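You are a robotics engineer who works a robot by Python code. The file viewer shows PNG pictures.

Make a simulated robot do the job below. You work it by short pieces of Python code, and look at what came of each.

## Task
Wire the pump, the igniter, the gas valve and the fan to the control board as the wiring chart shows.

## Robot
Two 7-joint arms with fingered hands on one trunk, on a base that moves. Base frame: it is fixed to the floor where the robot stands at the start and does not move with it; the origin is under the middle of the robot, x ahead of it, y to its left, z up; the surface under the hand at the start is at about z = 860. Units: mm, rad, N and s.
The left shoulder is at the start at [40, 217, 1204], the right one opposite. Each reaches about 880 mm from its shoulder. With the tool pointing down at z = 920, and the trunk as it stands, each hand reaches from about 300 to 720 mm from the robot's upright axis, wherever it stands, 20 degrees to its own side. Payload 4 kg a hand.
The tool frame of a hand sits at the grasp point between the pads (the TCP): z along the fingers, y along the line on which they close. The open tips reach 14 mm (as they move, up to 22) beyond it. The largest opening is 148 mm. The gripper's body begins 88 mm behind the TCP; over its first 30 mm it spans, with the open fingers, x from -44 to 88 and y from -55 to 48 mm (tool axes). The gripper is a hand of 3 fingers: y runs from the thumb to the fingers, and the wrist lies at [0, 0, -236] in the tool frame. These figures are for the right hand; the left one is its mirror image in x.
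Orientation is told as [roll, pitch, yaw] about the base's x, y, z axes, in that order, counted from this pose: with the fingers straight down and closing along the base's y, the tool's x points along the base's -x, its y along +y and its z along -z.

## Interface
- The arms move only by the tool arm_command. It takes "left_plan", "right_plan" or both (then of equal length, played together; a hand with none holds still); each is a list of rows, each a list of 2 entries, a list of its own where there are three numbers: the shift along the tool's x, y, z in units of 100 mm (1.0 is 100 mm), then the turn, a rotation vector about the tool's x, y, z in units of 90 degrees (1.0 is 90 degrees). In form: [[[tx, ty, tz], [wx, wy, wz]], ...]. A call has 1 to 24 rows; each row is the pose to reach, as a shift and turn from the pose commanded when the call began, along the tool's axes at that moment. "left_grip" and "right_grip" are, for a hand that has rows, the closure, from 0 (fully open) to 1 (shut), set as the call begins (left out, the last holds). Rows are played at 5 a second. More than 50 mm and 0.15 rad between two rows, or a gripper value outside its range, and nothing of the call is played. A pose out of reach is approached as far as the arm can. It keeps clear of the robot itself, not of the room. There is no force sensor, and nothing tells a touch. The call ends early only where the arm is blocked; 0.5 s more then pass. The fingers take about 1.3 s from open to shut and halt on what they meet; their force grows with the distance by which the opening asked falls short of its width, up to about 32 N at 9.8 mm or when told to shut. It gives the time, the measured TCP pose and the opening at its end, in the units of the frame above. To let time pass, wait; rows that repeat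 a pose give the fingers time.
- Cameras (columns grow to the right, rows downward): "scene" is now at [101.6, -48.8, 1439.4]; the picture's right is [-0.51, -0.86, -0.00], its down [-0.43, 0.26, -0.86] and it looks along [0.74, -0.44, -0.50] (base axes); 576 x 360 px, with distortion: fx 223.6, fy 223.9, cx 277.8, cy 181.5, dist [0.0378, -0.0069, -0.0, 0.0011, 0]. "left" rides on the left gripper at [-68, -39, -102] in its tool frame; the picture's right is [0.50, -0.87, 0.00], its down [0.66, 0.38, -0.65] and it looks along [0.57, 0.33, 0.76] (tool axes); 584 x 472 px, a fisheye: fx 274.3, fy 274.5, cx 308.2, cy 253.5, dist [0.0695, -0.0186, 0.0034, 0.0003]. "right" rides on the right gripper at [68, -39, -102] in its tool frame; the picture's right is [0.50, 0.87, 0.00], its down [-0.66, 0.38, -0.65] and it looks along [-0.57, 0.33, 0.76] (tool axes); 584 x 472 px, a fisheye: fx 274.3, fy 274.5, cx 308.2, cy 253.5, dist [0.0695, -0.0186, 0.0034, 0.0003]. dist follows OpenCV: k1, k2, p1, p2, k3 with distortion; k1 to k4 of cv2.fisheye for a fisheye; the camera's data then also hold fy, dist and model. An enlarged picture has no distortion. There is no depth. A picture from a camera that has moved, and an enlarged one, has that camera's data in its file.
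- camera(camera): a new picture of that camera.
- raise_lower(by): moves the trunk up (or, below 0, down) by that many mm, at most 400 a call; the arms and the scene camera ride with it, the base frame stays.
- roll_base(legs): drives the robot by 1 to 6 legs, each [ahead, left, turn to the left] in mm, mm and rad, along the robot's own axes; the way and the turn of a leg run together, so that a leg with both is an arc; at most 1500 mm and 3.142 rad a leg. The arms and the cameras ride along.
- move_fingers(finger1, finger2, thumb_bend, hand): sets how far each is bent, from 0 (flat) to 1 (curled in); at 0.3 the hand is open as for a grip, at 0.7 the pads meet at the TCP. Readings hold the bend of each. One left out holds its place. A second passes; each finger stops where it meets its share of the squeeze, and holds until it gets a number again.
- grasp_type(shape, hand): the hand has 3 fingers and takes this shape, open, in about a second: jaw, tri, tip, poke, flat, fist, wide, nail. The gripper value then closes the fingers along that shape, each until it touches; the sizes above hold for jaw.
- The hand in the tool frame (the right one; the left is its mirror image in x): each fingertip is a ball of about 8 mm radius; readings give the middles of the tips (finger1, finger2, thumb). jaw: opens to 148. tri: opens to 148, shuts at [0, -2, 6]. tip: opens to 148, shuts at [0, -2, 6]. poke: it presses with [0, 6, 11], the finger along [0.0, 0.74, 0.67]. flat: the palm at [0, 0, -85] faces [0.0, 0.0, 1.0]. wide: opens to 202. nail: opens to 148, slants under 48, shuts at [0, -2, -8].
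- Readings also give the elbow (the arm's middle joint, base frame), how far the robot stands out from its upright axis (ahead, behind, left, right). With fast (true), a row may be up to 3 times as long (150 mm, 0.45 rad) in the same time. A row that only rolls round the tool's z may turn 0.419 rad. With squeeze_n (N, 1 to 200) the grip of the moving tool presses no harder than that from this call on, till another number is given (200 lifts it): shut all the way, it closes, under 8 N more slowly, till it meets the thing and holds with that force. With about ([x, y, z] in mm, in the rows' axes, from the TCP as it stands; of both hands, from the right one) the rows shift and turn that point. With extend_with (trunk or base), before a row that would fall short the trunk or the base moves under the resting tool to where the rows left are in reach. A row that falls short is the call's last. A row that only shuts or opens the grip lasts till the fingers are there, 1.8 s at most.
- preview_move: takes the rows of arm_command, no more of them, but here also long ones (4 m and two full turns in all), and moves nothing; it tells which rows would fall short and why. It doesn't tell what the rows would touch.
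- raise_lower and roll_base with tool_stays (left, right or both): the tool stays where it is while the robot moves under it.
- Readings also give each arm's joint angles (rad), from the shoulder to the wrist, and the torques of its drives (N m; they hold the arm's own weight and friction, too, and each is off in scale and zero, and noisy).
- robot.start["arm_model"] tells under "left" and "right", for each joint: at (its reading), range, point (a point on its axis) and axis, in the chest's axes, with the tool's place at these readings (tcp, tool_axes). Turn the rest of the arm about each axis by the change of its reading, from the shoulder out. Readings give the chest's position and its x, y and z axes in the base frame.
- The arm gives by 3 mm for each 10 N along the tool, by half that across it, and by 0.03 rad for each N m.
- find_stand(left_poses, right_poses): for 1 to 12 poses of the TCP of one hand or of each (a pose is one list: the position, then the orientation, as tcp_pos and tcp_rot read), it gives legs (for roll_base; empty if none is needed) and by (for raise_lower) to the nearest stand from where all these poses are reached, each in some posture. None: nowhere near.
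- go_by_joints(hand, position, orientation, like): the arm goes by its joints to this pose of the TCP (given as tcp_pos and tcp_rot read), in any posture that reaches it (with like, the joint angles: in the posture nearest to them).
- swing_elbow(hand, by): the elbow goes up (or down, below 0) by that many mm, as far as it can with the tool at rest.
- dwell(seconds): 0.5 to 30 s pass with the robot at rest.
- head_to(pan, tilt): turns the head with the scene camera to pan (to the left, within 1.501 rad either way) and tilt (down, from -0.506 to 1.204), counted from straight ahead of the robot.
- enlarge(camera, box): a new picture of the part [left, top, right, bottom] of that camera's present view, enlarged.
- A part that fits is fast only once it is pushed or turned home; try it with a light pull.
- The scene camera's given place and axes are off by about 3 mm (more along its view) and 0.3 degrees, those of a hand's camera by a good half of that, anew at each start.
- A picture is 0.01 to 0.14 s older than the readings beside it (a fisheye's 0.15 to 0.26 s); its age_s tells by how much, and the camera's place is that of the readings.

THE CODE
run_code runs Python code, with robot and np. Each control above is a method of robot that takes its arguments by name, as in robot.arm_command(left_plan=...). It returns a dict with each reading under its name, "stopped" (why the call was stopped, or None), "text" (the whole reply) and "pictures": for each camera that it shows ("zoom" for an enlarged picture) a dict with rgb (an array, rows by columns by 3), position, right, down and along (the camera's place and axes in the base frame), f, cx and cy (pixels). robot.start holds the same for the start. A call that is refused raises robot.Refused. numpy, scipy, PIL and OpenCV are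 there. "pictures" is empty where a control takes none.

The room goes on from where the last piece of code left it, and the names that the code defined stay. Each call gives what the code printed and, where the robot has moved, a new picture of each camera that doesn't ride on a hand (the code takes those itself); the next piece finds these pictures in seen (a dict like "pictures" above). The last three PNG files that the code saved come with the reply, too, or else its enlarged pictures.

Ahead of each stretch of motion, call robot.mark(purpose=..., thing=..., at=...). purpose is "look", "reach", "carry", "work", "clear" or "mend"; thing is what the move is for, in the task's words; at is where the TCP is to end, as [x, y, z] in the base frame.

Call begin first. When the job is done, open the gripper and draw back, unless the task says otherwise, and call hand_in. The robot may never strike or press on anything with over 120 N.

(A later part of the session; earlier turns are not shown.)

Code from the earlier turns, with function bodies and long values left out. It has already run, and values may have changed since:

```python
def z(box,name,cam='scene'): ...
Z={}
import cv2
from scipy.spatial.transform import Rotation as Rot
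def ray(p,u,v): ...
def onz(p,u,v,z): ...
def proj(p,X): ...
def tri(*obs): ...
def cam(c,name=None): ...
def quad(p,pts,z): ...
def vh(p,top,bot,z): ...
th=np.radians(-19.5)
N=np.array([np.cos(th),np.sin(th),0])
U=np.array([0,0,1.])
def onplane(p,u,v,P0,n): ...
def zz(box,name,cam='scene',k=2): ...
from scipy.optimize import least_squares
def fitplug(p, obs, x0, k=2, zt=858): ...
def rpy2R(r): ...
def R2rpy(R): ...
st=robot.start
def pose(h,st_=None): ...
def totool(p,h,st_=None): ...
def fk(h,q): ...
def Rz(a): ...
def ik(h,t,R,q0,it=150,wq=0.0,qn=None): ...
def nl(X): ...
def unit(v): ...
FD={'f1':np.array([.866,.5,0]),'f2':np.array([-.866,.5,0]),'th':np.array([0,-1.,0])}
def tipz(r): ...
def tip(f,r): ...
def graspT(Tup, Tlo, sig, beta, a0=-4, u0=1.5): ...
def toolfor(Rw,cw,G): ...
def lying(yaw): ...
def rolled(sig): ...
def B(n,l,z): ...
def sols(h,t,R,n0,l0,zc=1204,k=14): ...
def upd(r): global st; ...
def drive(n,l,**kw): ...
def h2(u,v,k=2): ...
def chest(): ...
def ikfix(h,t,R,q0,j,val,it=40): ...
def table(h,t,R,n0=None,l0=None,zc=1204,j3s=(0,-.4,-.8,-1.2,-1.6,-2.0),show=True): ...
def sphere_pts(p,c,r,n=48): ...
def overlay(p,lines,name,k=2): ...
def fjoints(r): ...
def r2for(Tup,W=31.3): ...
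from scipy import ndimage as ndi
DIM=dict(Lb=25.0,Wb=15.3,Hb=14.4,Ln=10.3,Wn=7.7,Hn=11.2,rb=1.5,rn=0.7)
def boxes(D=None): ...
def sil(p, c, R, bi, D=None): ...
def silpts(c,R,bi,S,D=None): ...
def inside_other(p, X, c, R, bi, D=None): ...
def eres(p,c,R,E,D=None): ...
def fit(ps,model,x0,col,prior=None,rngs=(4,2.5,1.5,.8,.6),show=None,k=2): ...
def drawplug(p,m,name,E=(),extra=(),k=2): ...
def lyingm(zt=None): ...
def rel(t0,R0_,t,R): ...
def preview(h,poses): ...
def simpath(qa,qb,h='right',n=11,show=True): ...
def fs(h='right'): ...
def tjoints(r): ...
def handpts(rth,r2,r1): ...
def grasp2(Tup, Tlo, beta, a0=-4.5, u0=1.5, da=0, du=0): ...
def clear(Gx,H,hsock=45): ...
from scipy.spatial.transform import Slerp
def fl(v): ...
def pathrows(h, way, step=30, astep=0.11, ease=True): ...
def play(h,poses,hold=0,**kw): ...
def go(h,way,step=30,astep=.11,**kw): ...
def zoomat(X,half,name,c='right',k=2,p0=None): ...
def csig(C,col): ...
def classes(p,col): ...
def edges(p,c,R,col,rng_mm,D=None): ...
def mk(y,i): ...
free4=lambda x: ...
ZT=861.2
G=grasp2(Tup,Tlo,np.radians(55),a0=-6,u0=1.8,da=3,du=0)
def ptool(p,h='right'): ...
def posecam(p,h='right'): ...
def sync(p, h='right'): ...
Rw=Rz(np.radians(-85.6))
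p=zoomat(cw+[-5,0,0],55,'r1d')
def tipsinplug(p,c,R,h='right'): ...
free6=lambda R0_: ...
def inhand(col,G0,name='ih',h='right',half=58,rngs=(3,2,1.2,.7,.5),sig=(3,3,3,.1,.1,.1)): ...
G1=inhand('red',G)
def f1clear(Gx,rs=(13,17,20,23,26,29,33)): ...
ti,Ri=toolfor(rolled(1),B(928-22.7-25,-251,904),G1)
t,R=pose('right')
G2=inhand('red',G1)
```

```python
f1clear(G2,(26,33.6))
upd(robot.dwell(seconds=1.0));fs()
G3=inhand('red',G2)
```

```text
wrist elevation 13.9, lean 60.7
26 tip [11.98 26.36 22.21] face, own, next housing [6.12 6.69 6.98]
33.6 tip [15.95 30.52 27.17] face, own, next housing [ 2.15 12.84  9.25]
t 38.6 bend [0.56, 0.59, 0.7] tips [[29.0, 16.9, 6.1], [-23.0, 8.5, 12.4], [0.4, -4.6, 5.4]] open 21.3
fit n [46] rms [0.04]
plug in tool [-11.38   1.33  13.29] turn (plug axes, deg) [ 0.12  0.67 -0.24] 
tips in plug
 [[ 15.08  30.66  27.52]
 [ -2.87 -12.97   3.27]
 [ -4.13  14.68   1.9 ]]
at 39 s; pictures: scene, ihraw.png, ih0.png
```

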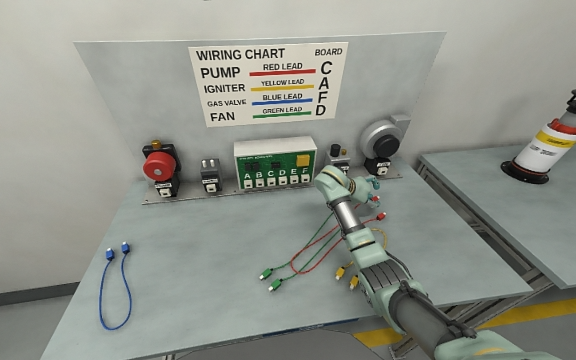

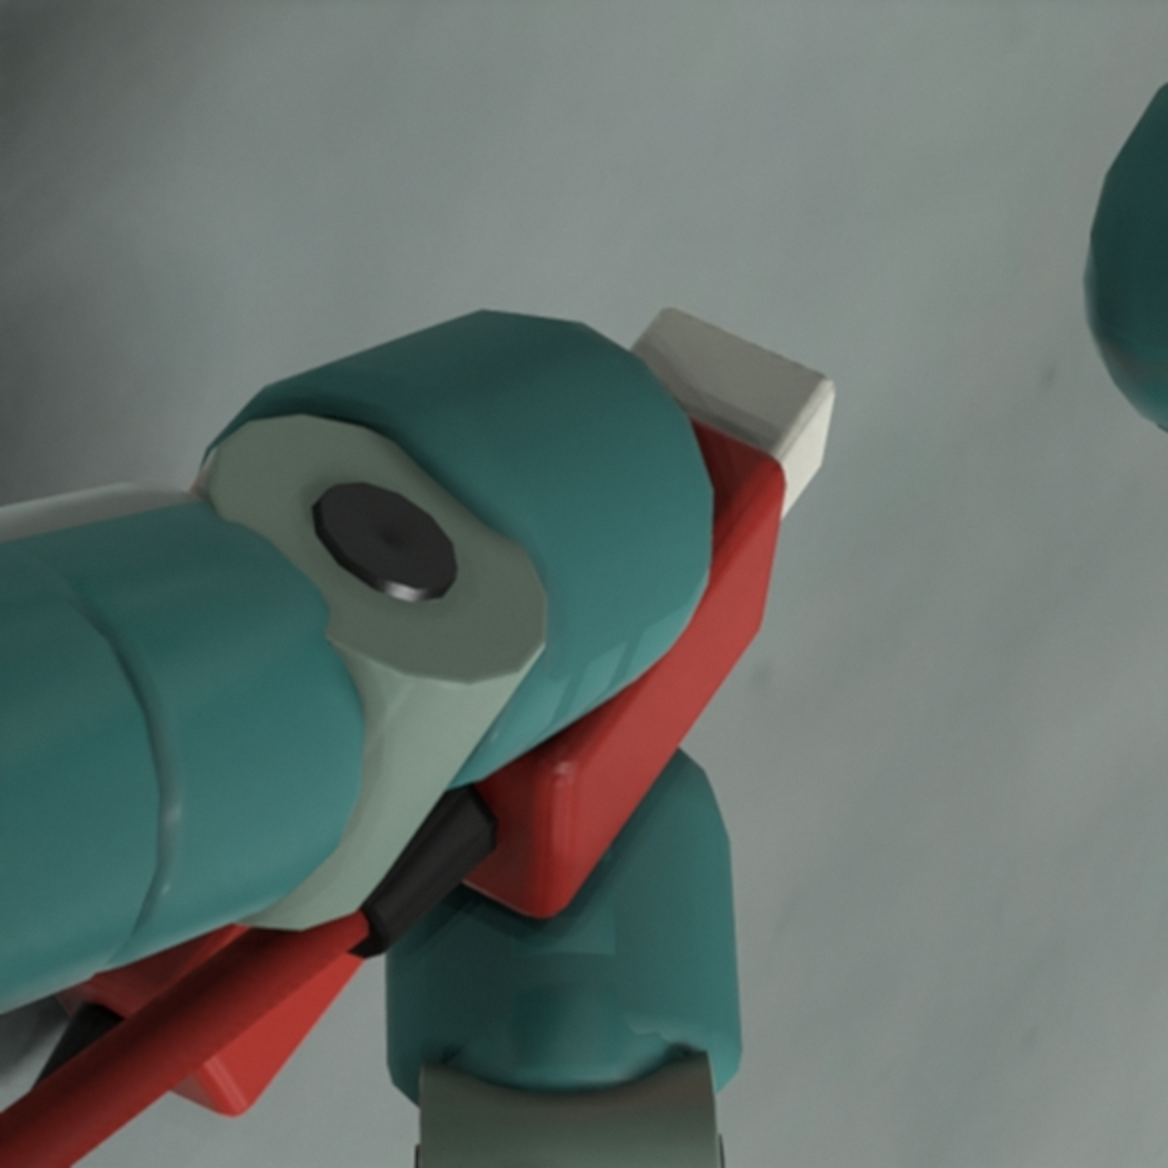

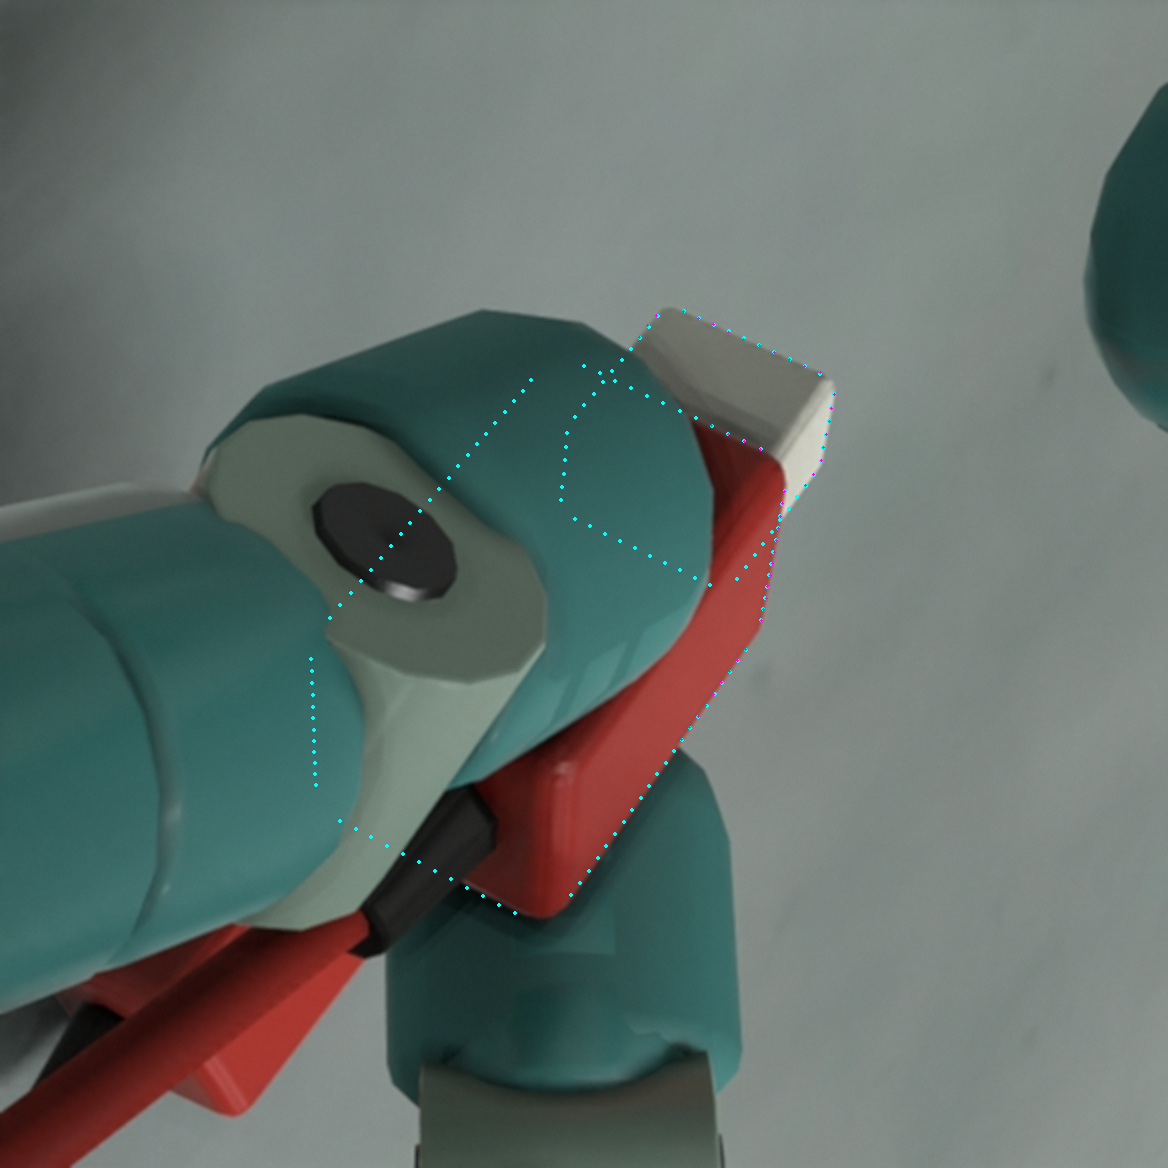

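```python
SOCK={'A':(928,-161.5),'B':(928,-206.4),'C':(928,-251.1),'D':(928,-295.8),'E':(928,-340.5),'F':(928,-385.2),'pump':(928,138.8),'ign':(928,-23.9),'gas':(928,-532.3),'fan':(928,-705.1)}
ZS=904.;NOSE=DIM['Lb']/2+DIM['Ln']
def prepose(name,Gx,gap,dz=0): return toolfor(rolled(1),B(SOCK[name][0]-NOSE-gap,SOCK[name][1],ZS+dz),Gx)
def arc(h,t1,R1_,lift,back=0,n=24):
    # smooth carry: bows up by lift and away from the wall by back
    t0,R0_=pose(h);sl=Slerp([0,1],Rot.from_matrix([R0_,R1_]));out=[]
    for s_ in np.linspace(0,1,n+1)[1:]:
        b=np.sin(np.pi*s_);out.append((t0+(t1-t0)*s_+U*lift*b-N*back*b,sl(min(1,s_*1.08)).as_matrix()))
    return out
def lowest(way,Gx=None):
    H=handpts(5.6,27,33.6);m=[min(((t+R@c)[2]-r-ZT,k) for k,(c,r) in H.items()) for t,R in way];f=[max(((t+R@c)@N+r,k) for k,(c,r) in H.items()) for t,R in way]
    print('lowest',min(m),'foremost',max(f))
ti,Ri=prepose('C',G3,28,6)
way=arc('right',ti,Ri,25,35);lowest(way);table('right',ti,Ri,j3s=(0,-.5));preview('right',way[1::2])
```

```text
lowest (np.float64(13.686417581428941), 'f2pip') foremost (np.float64(900.3262316867779), 'f1tip')
    [ 0.4  -0.03  0.    1.44  0.97 -0.82  1.45] margin 0.37 elbow [ 393. -372.  935.]
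    [ 0.4  -0.03  0.    1.44 -2.6   0.82 -2.12] margin 0.27 elbow [ 393. -372.  935.]
    [ 0.48  0.29 -0.5   1.44  0.73 -0.48  1.99] margin 0.70 elbow [ 411. -475.  959.]
    [ 0.48  0.29 -0.5   1.44 -2.65  0.48 -1.39] margin 0.21 elbow [ 412. -475.  959.]
every row is in reach
right fingertips at the last pose, as now bent (base frame): [[749.0, -560.0, 940.0], [740.0, -531.0, 896.0], [739.0, -529.0, 923.0]]
at 39 s; pictures: scene
```

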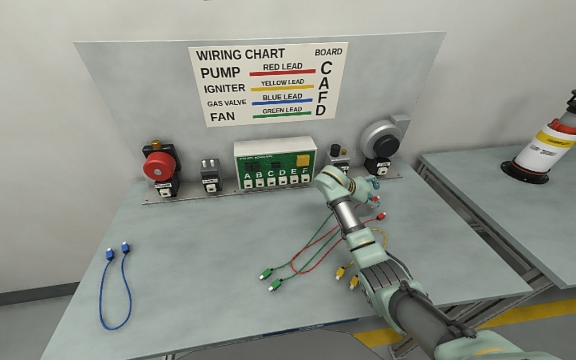

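```python
go('right',way,step=30,astep=.10);fs()
G4=inhand('red',G3,half=75)
Rc=cam('right')
```

```text
t 43.5 at [ 869.25 -259.42  922.1 ] err [-0.76 -0.15 -1.6 ] rot err deg [-0.12 -0.13 -0.09] q [ 0.45  0.25 -0.43  1.45  0.78 -0.52  1.9 ] elbow z 950.4
t 43.5 bend [0.56, 0.59, 0.7] tips [[29.0, 16.9, 6.1], [-23.0, 8.5, 12.4], [0.4, -4.6, 5.4]] open 21.1
fit n [48] rms [0.04]
plug in tool [-11.33   1.12  13.2 ] turn (plug axes, deg) [-0.52  0.23  0.91] 
tips in plug
 [[ 15.58  30.01  27.97]
 [ -2.97 -13.11   3.25]
 [ -3.78  14.57   2.13]]
at 43 s; pictures: scene, ihraw.png, ih0.png, right.png
```

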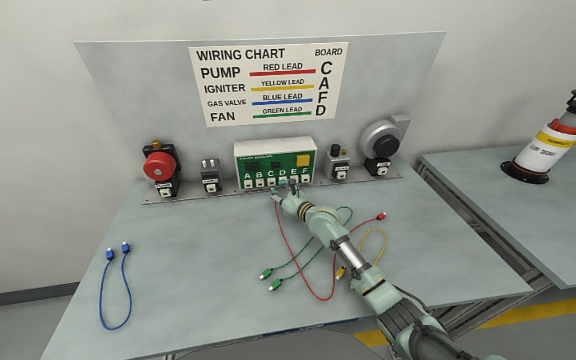

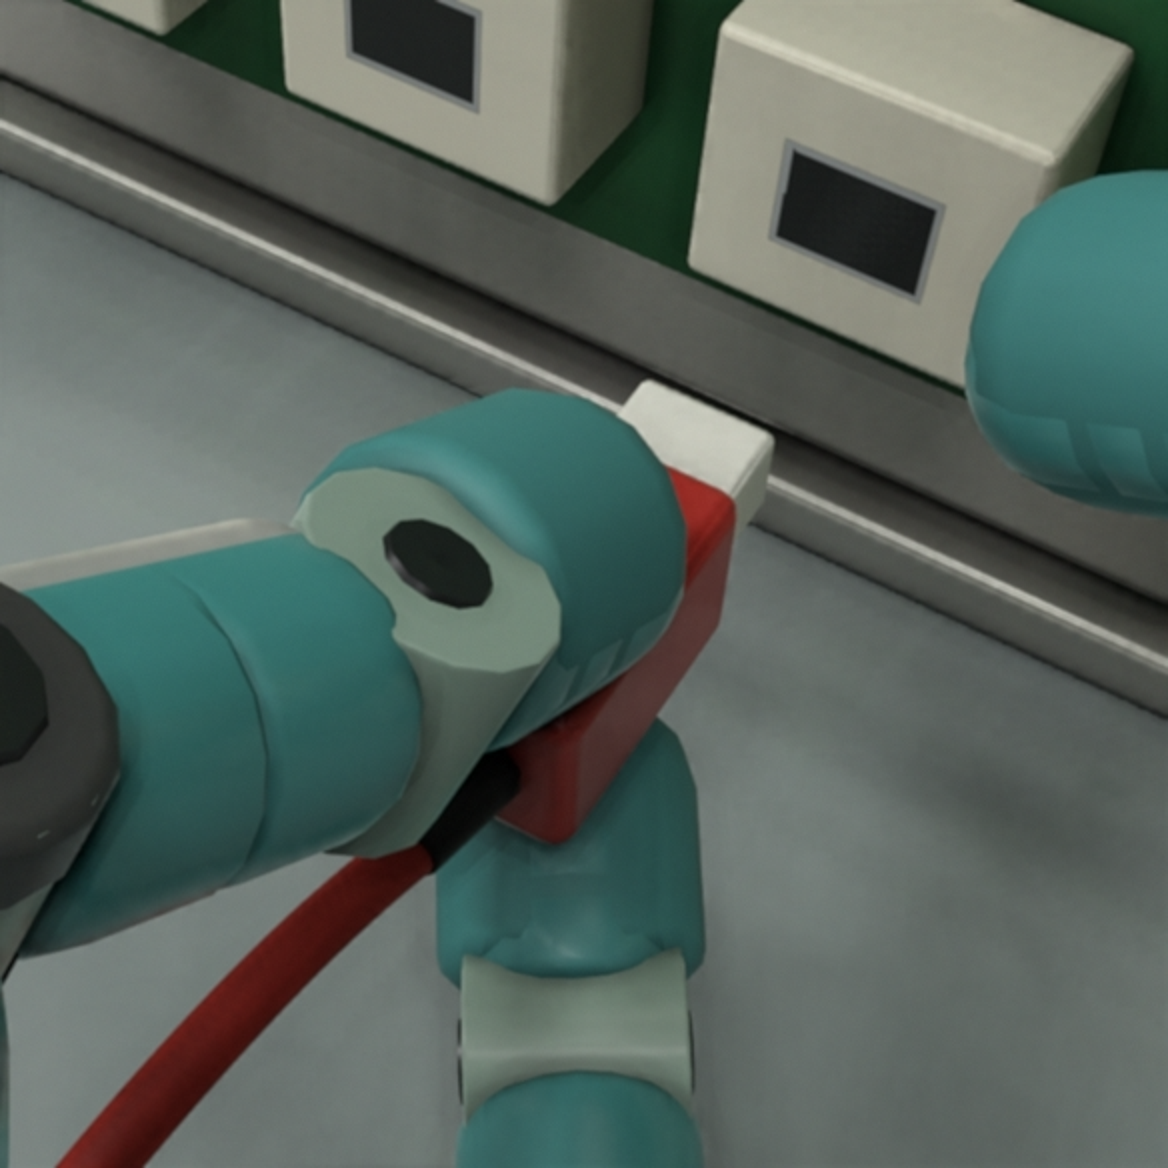

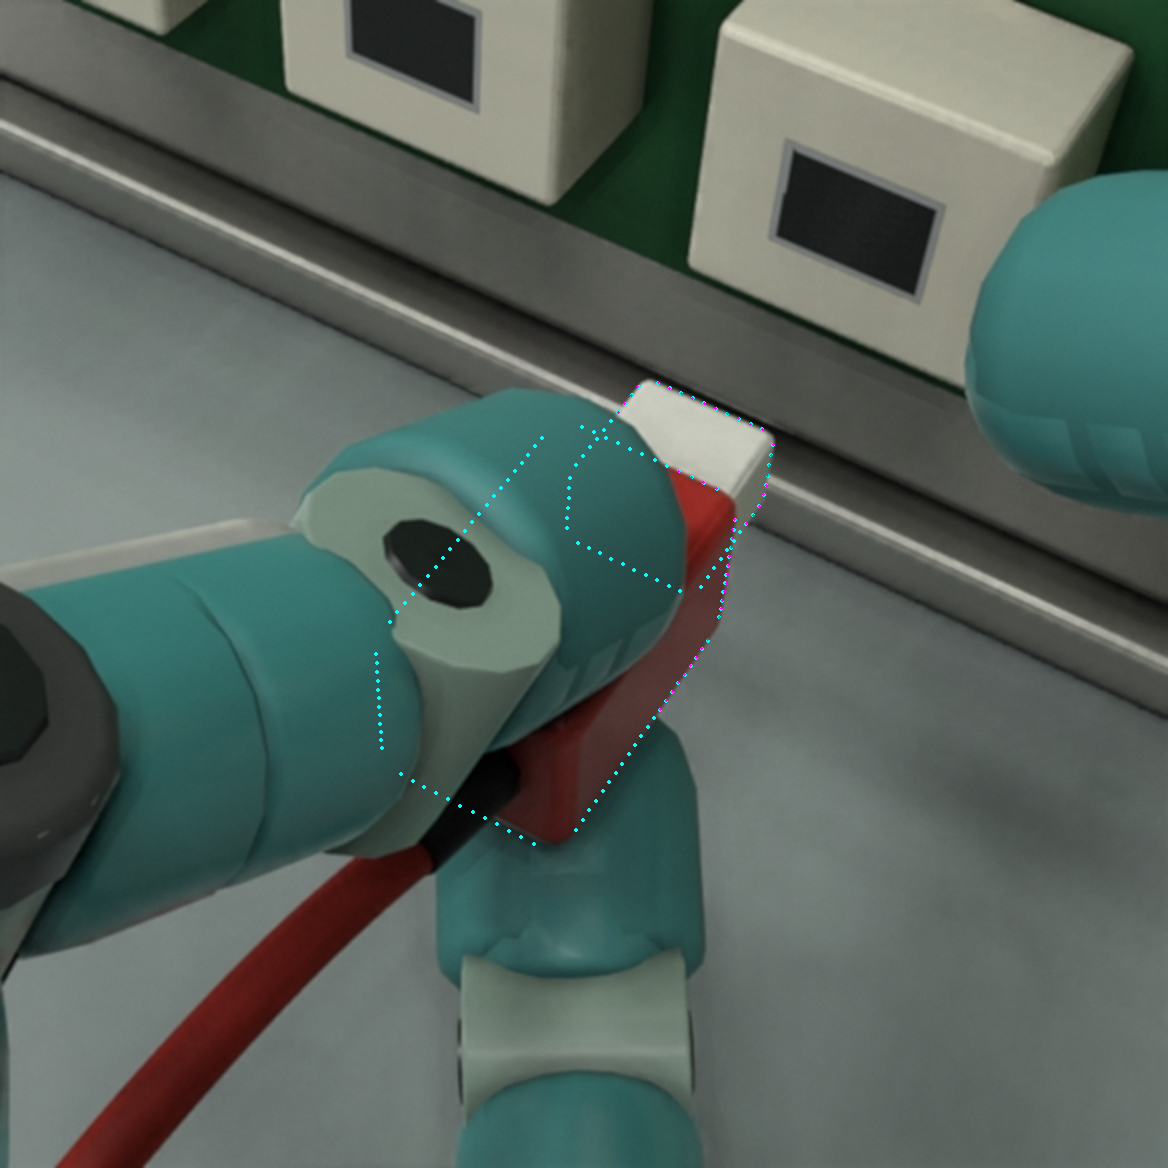

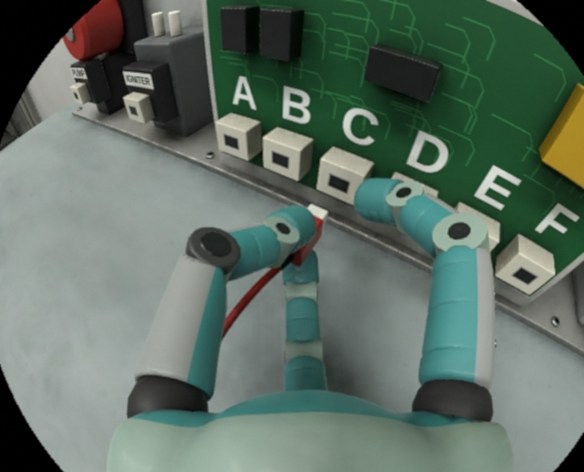

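```python
HW,HH=13.1,9.1   # dark rectangle, first guess
def holeedges(p,c,Rs,rng_mm,hw=None,hh=None):
    # c centre, Rs columns (into the wall, left, up); dark inside, light outside
    hw=hw or HW;hh=hh or HH
    if '_g' not in p: p['_g']=cv2.GaussianBlur(p['rgb'],(0,0),.8).astype(float)
    g3=p['_g'];out=[]
    for ax_,sg in((1,1),(1,-1),(2,1),(2,-1)):
        ot=3-ax_;ha,ho=(hw/2,hh/2) if ax_==1 else(hh/2,hw/2)
        for t_ in np.linspace(-.8,.8,11):
            s_=np.zeros(3);s_[ax_]=sg;s_[ot]=t_;X=c+Rs@(s_*[0,hw/2,hh/2]);uv=proj(p,X)[0]
            tg=unit(proj(p,X+Rs[:,ot]*.2)[0]-uv);nv=(proj(p,X+Rs[:,ax_]*sg*.2)[0]-uv)/.2;n2=np.array([tg[1],-tg[0]]);sc=n2@nv;n2*=np.sign(sc);sc=abs(sc)
            w=max(rng_mm*sc,2.5);off=max(2.5,1.3*sc);t=np.arange(-w-off,w+off+.01,.5);P=uv+np.outer(t,n2)
            if P.min()<0 or P[:,0].max()>g3.shape[1]-1 or P[:,1].max()>g3.shape[0]-1:continue
            C=np.stack([ndi.map_coordinates(g3[...,ch],[P[:,1],P[:,0]],order=1) for ch in range(3)],1);m=int(off*2);v=C.mean(1);ch=C.max(1)-C.min(1)
            ok=np.zeros(len(t),bool);ok[m:-m]=(v[:-2*m]<.45*v[2*m:])&(ch[:-2*m]<16)&(C[2*m:,0]>=C[2*m:,2])&(ch[2*m:]<45)&(v[2*m:]>70)
            if not ok.any():continue
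            g=np.gradient(ndi.gaussian_filter1d(v,1));i=np.argmax(np.where(ok,g,-1e9))
            if not(g[i]>=g[i-1] and g[i]>=g[i+1]):continue
            dd=(g[i-1]-g[i+1])/(2*(g[i-1]-2*g[i]+g[i+1])-1e-9);out.append((s_,uv+n2*(t[i]+.5*dd),n2,sc))
    return out
def hres(p,c,Rs,E,hw=None,hh=None):
    if not E:return np.zeros(0)
    X=c+(np.array([x[0] for x in E])*[0,(hw or HW)/2,(hh or HH)/2])@Rs.T
    return ((proj(p,X)-np.array([x[1] for x in E]))*np.array([x[2] for x in E])).sum(1)/np.array([x[3] for x in E])
def darkblob(p,X):
    # centre of the dark rectangle nearest to where X is expected
    g=cv2.GaussianBlur(p['rgb'],(0,0),1).astype(float);v=g.mean(2);m=(v<62)&(g.max(2)-g.min(2)<14);lab,n=ndi.label(m);uv=proj(p,X)[0]
    sc=p['f']/np.linalg.norm(X-p['position']);best=None
    for i,sl in enumerate(ndi.find_objects(lab)):
        mm=lab==i+1;a=mm.sum()/sc**2
        if not 25<a<400:continue
        ring=ndi.binary_dilation(mm,iterations=max(3,int(2*sc)))&~ndi.binary_dilation(mm,iterations=max(2,int(1.2*sc)))
        if np.median(v[ring])<90:continue
        c=np.array(ndi.center_of_mass(mm))[::-1];d=np.linalg.norm(c-uv)
        if best is None or d<best[0]:best=(d,c)
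    return best[1]
RS=Rz(th);HV={}
for nm in'ABCF':
    X=B(*SOCK[nm],ZS);p=zoomat(X,30,'h'+nm,p0=Rc,k=1);uv=darkblob(p,X);HV[nm]=(p,uv);print(nm,nl(onplane(p,*uv,X,N)))
PITCH=44.9;idx={'A':2,'B':1,'C':0,'D':-1,'E':-2,'F':-3}
def hm(y,nm): Rs=Rot.from_rotvec(y[3:6]).as_matrix()@RS;return y[:3]+Rs[:,1]*PITCH*idx[nm],Rs
y=np.r_[B(*SOCK['C'],ZS),0,0,0,HW,HH]
y[:6]=least_squares(lambda z_:np.r_[np.concatenate([proj(HV[n][0],hm(z_,n)[0])[0]-HV[n][1] for n in HV]),z_[3:6]*300],y[:6]).x
for rg in(1.2,.6,.4):
    Es={n:holeedges(HV[n][0],*hm(y,n),rg,y[6],y[7]) for n in HV}
    r_=least_squares(lambda y:np.concatenate([hres(HV[n][0],*hm(y,n),Es[n],y[6],y[7]) for n in HV]),y,loss='soft_l1',f_scale=.1);y=r_.x
print([len(E) for E in Es.values()],np.sqrt(np.mean(r_.fun**2)),'C',nl(y[:3]),'rot',np.degrees(Rz(-th)@y[3:6]),'dims',y[6:])
tc,Rcam=posecam(Rc);print('plug nose',nl(tc+Rcam@(G4[1]+G4[0][:,0]*NOSE)))
ps=zoomat(B(915,-251,905),14,'sC','scene')
```

```text
A [ 928.   -160.8   909.86]
B [ 928.   -205.19  910.2 ]
C [ 928.   -249.57  910.39]
F [ 928.   -381.76  911.19]
[44, 44, 44, 44] 0.061384192454581564 C [ 930.13 -248.8   908.49] rot [-0.13  0.52  0.24] dims [13.47  9.26]
plug nose [ 900.44 -250.32  908.68]
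at 43 s; pictures: hC.png, hF.png, sC.png
```

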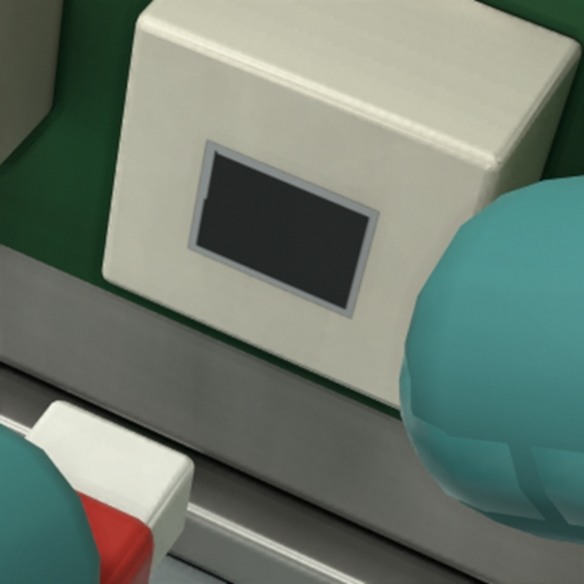

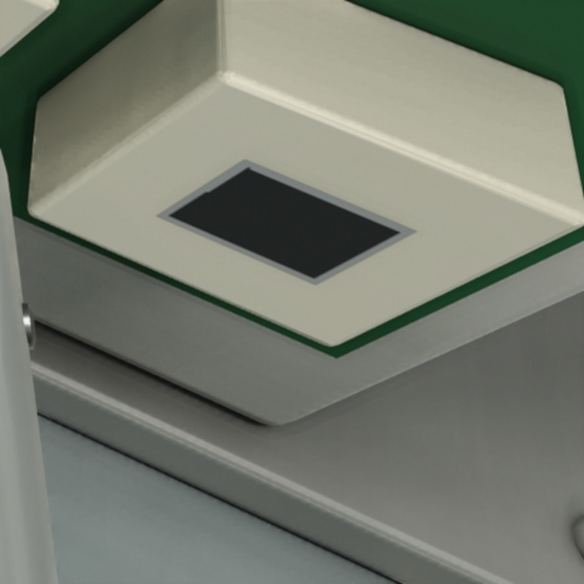

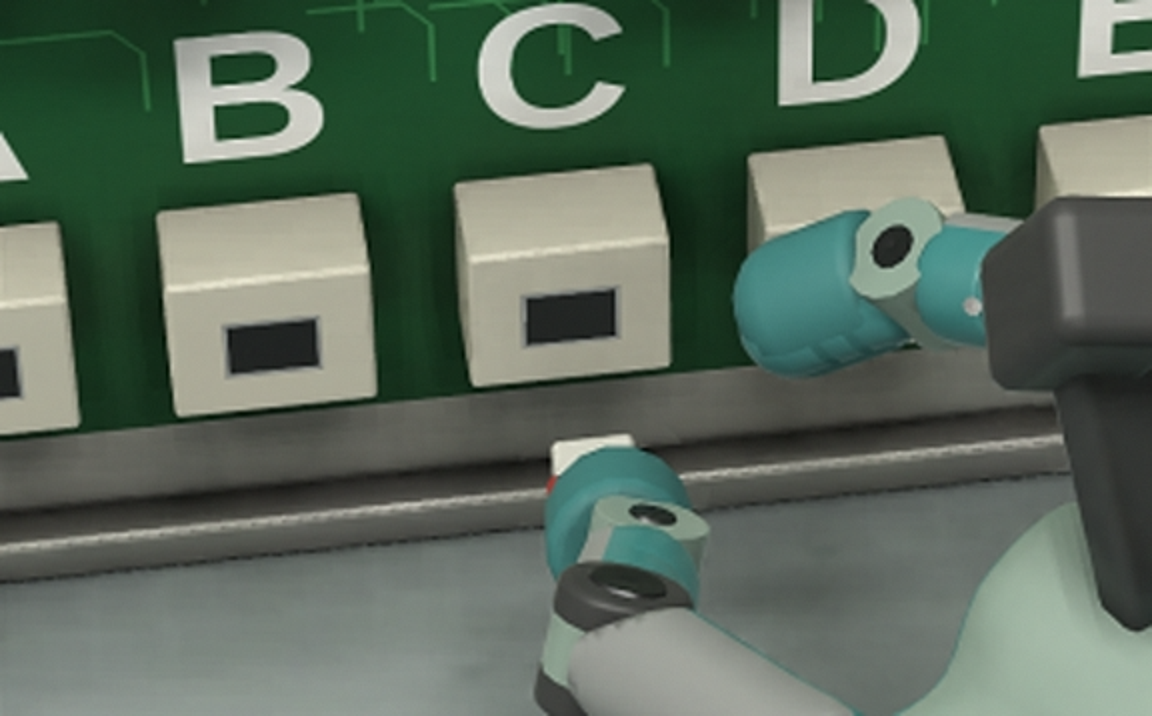

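```python
Cw=y[:3].copy();HW,HH=y[6],y[7]
def scenehole(ps,X):
    c=onplane(ps,*darkblob(ps,X),X,N)
    for rg in(1.2,.6):
        E=holeedges(ps,c,RS,rg);c=c+RS[:,1:]@least_squares(lambda d:hres(ps,c+RS[:,1:]@d,RS,E),[0,0],loss='soft_l1',f_scale=.2).x
    return c
cs=scenehole(ps,Cw);print('scene hole',nl(cs))
nn=tc+Rcam@(G4[1]+G4[0][:,0]*NOSE)
print('scene nose top edge',nl(onplane(ps,*h2(592.5,438.3),nn,N)-cs-U*3.85),'hand',nl(nn-Cw))
def plugworld(p,Gx): t,R=posecam(p);return t+R@Gx[1],R@Gx[0]
c_,R_=plugworld(Rc,G4);print('plug turn from socket axes (n,l,z) deg',np.degrees(Rz(-th)@Rot.from_matrix(R_@rolled(1).T).as_rotvec()))
def aim(Cw,Gx,gap,Rs=None,off=(0,0)):
    Rs=RS if Rs is None else Rs
    return toolfor(Rs@Rot.from_euler('x',np.pi/2).as_matrix(),Cw-Rs[:,0]*(NOSE+gap)+Rs[:,1]*off[0]+Rs[:,2]*off[1],Gx)
sync(Rc)
robot.mark(purpose='carry',thing='red lead plug into board socket C',at=fl(aim(Cw,G4,-10)[0]))
go('right',[aim(Cw,G4,7)],step=8)
G5=inhand('red',G4,half=70)
ps=zoomat(B(915,-251,905),14,'sC','scene')
```

```text
scene hole [ 930.13 -251.89  899.86]
scene nose top edge [-29.69   0.56  -1.33] hand [-29.69  -1.52   0.19]
plug turn from socket axes (n,l,z) deg [-0.64 -1.11  0.24]
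t 44.7 at [ 894.04 -259.02  921.5 ] err [ 0.59 -1.84 -0.57] rot err deg [ 0.13 -0.11  0.14] q [ 0.53  0.25 -0.47  1.35  0.84 -0.48  1.87] elbow z 966.7
fit n [46] rms [0.04]
plug in tool [-12.09   1.75  14.55] turn (plug axes, deg) [-0.19  0.06  0.44] 
tips in plug
 [[ 14.74  31.07  28.41]
 [ -4.11 -11.83   3.53]
 [ -4.71  15.86   2.5 ]]
at 45 s; pictures: scene, ihraw.png, ih0.png, sC.png
```

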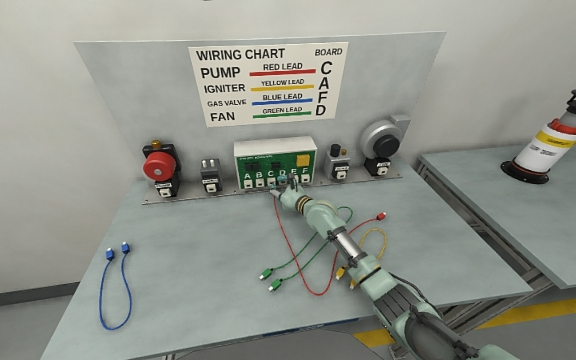

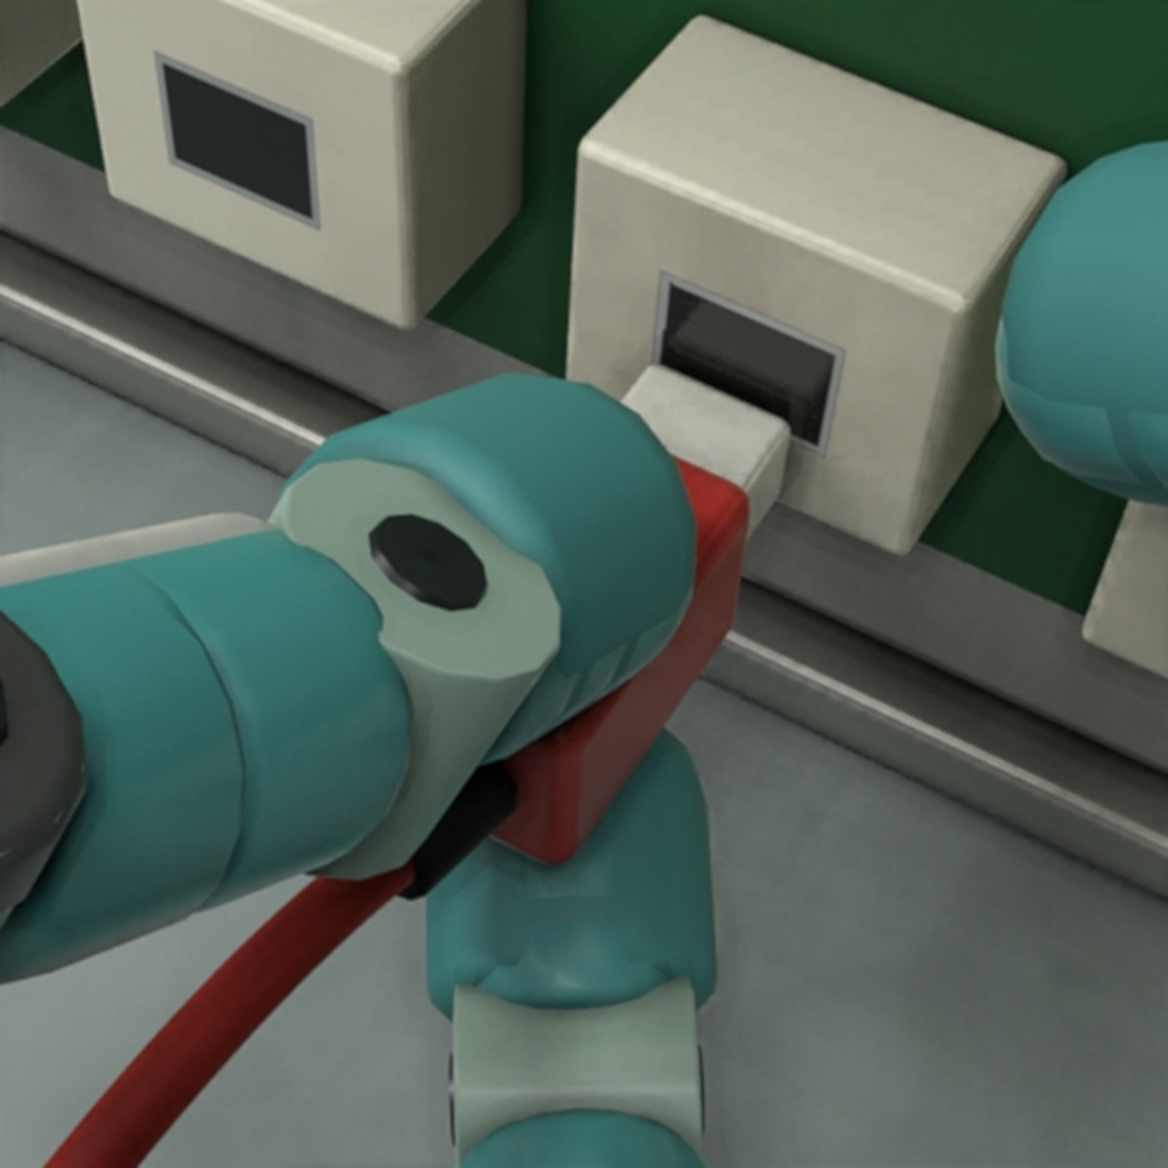

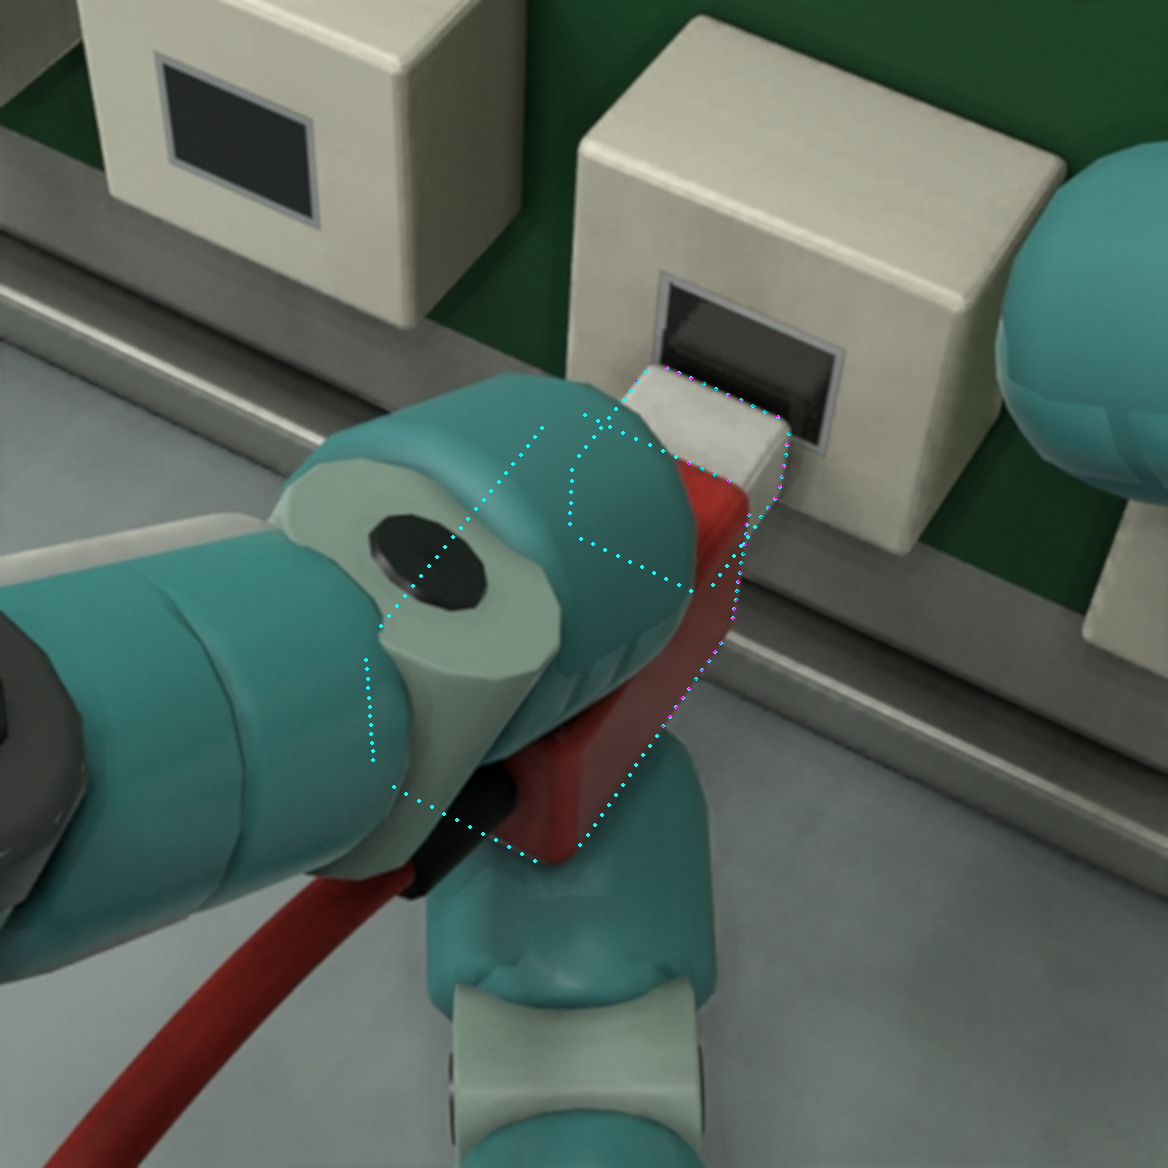

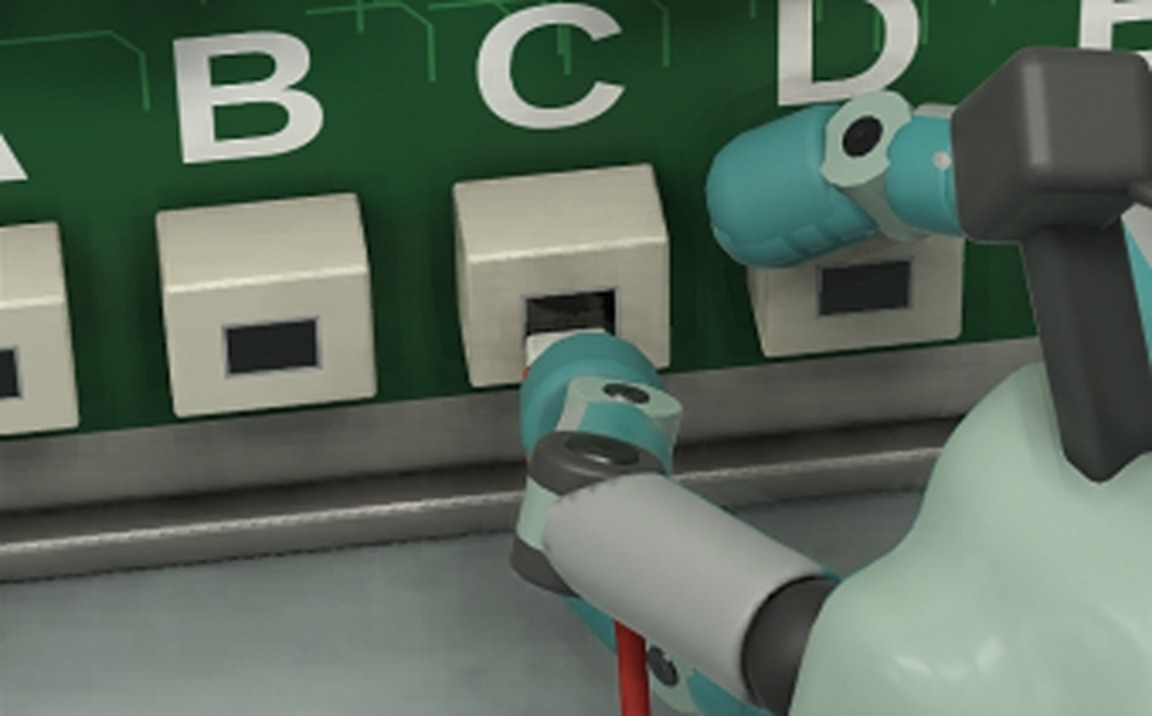

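```python
import inspect
def occmask(p,h='right'):
    # p in the tool frame: what the thumb and first finger hide
    T=np.array(st[h+'_fingertips']);m=np.zeros(p['rgb'].shape[:2],np.uint8)
    chains=[[T[2]]+[FD['th']*r+[0,0,z_] for r,z_ in tjoints(-T[2][1])[2::-1]],[T[0]]+[FD['f1']*r+[0,0,z_] for r,z_ in fjoints(np.hypot(*T[0][:2]))[2::-1]]]
    for ch in chains:
        for a_,b_,ra,rb in zip(ch[:2],ch[1:3],(9,12),(12,12)):
            P=np.r_[proj(p,sphere_pts(p,a_,ra)),proj(p,sphere_pts(p,b_,rb))];cv2.fillConvexPoly(m,cv2.convexHull(np.clip(P,-3000,3000).astype(np.int32)),1)
    return m>0
_edges=edges
def edges(p,c,R,col,rng_mm,D=None):
    key='_d'+col
    if key not in p:
        f,b,tl=classes(p,col)
        if p.get('occ') is not None: tl=tl&ndi.binary_dilation(p['occ'],iterations=6)
        p[key]=(f,b,tl)
    return _edges(p,c,R,col,rng_mm,D)
def fitin(p,col,G0,name='ih',rngs=(3,2,1.2,.7,.5),sig=(3,3,3,.1,.1,.1)):
    p=ptool({k:v for k,v in p.items() if k[0]!='_'});p['occ']=occmask(p)
    x=fit([p],free6(G0[0]),np.r_[G0[1],0,0,0],col,rngs=rngs,show=name,prior=lambda y:np.r_[y[:3]-G0[1],y[3:]]/np.array(sig)*.1)
    c,R=free6(G0[0])(x);print('plug in tool',c,'turn',np.degrees(G0[0].T@x[3:]),'tips in plug',((np.array(st['right_fingertips'])-c)@R).ravel())
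    return (R,c)
def inhand(col,G0,name='ih',half=58,**kw):
    p0=ptool(robot.camera(camera='right')['pictures']['right'])
    return fitin(zoomat(G0[1]+G0[0][:,0]*4,half,name+'raw','right',p0=p0),col,G0,name,**kw)
G5=inhand('red',G5,half=50)
# pitch from far views
for nm,p_,pts in[('hand far',Z['Rpi'],[(258,181),(114,80)]),('scene',Z['brd1'],[h2(148,443),h2(659,395)])]:
    for z_ in(908.5,911.5): a_,b_=[onz(p_,*uv,z_) for uv in pts];print(nm,z_,np.linalg.norm(a_-b_)/3,nl(a_))
Rc=cam('right')
```

```text
fit n [59] rms [0.04]
plug in tool [-12.34   1.92  15.08] turn [ 0.16  0.15 -0.04] tips in plug [ 14.23  31.58  28.53  -4.52 -11.4    3.72  -5.14  16.29   2.61]
hand far 908.5 43.718070369573404 [ 933.53 -158.92  908.5 ]
hand far 911.5 43.49915163963059 [ 930.81 -159.83  911.5 ]
scene 908.5 44.28020089355036 [ 921.14 -161.72  908.5 ]
scene 911.5 44.02165553994851 [ 917.45 -161.84  911.5 ]
at 45 s; pictures: ihraw.png, ih0.png, right.png
```

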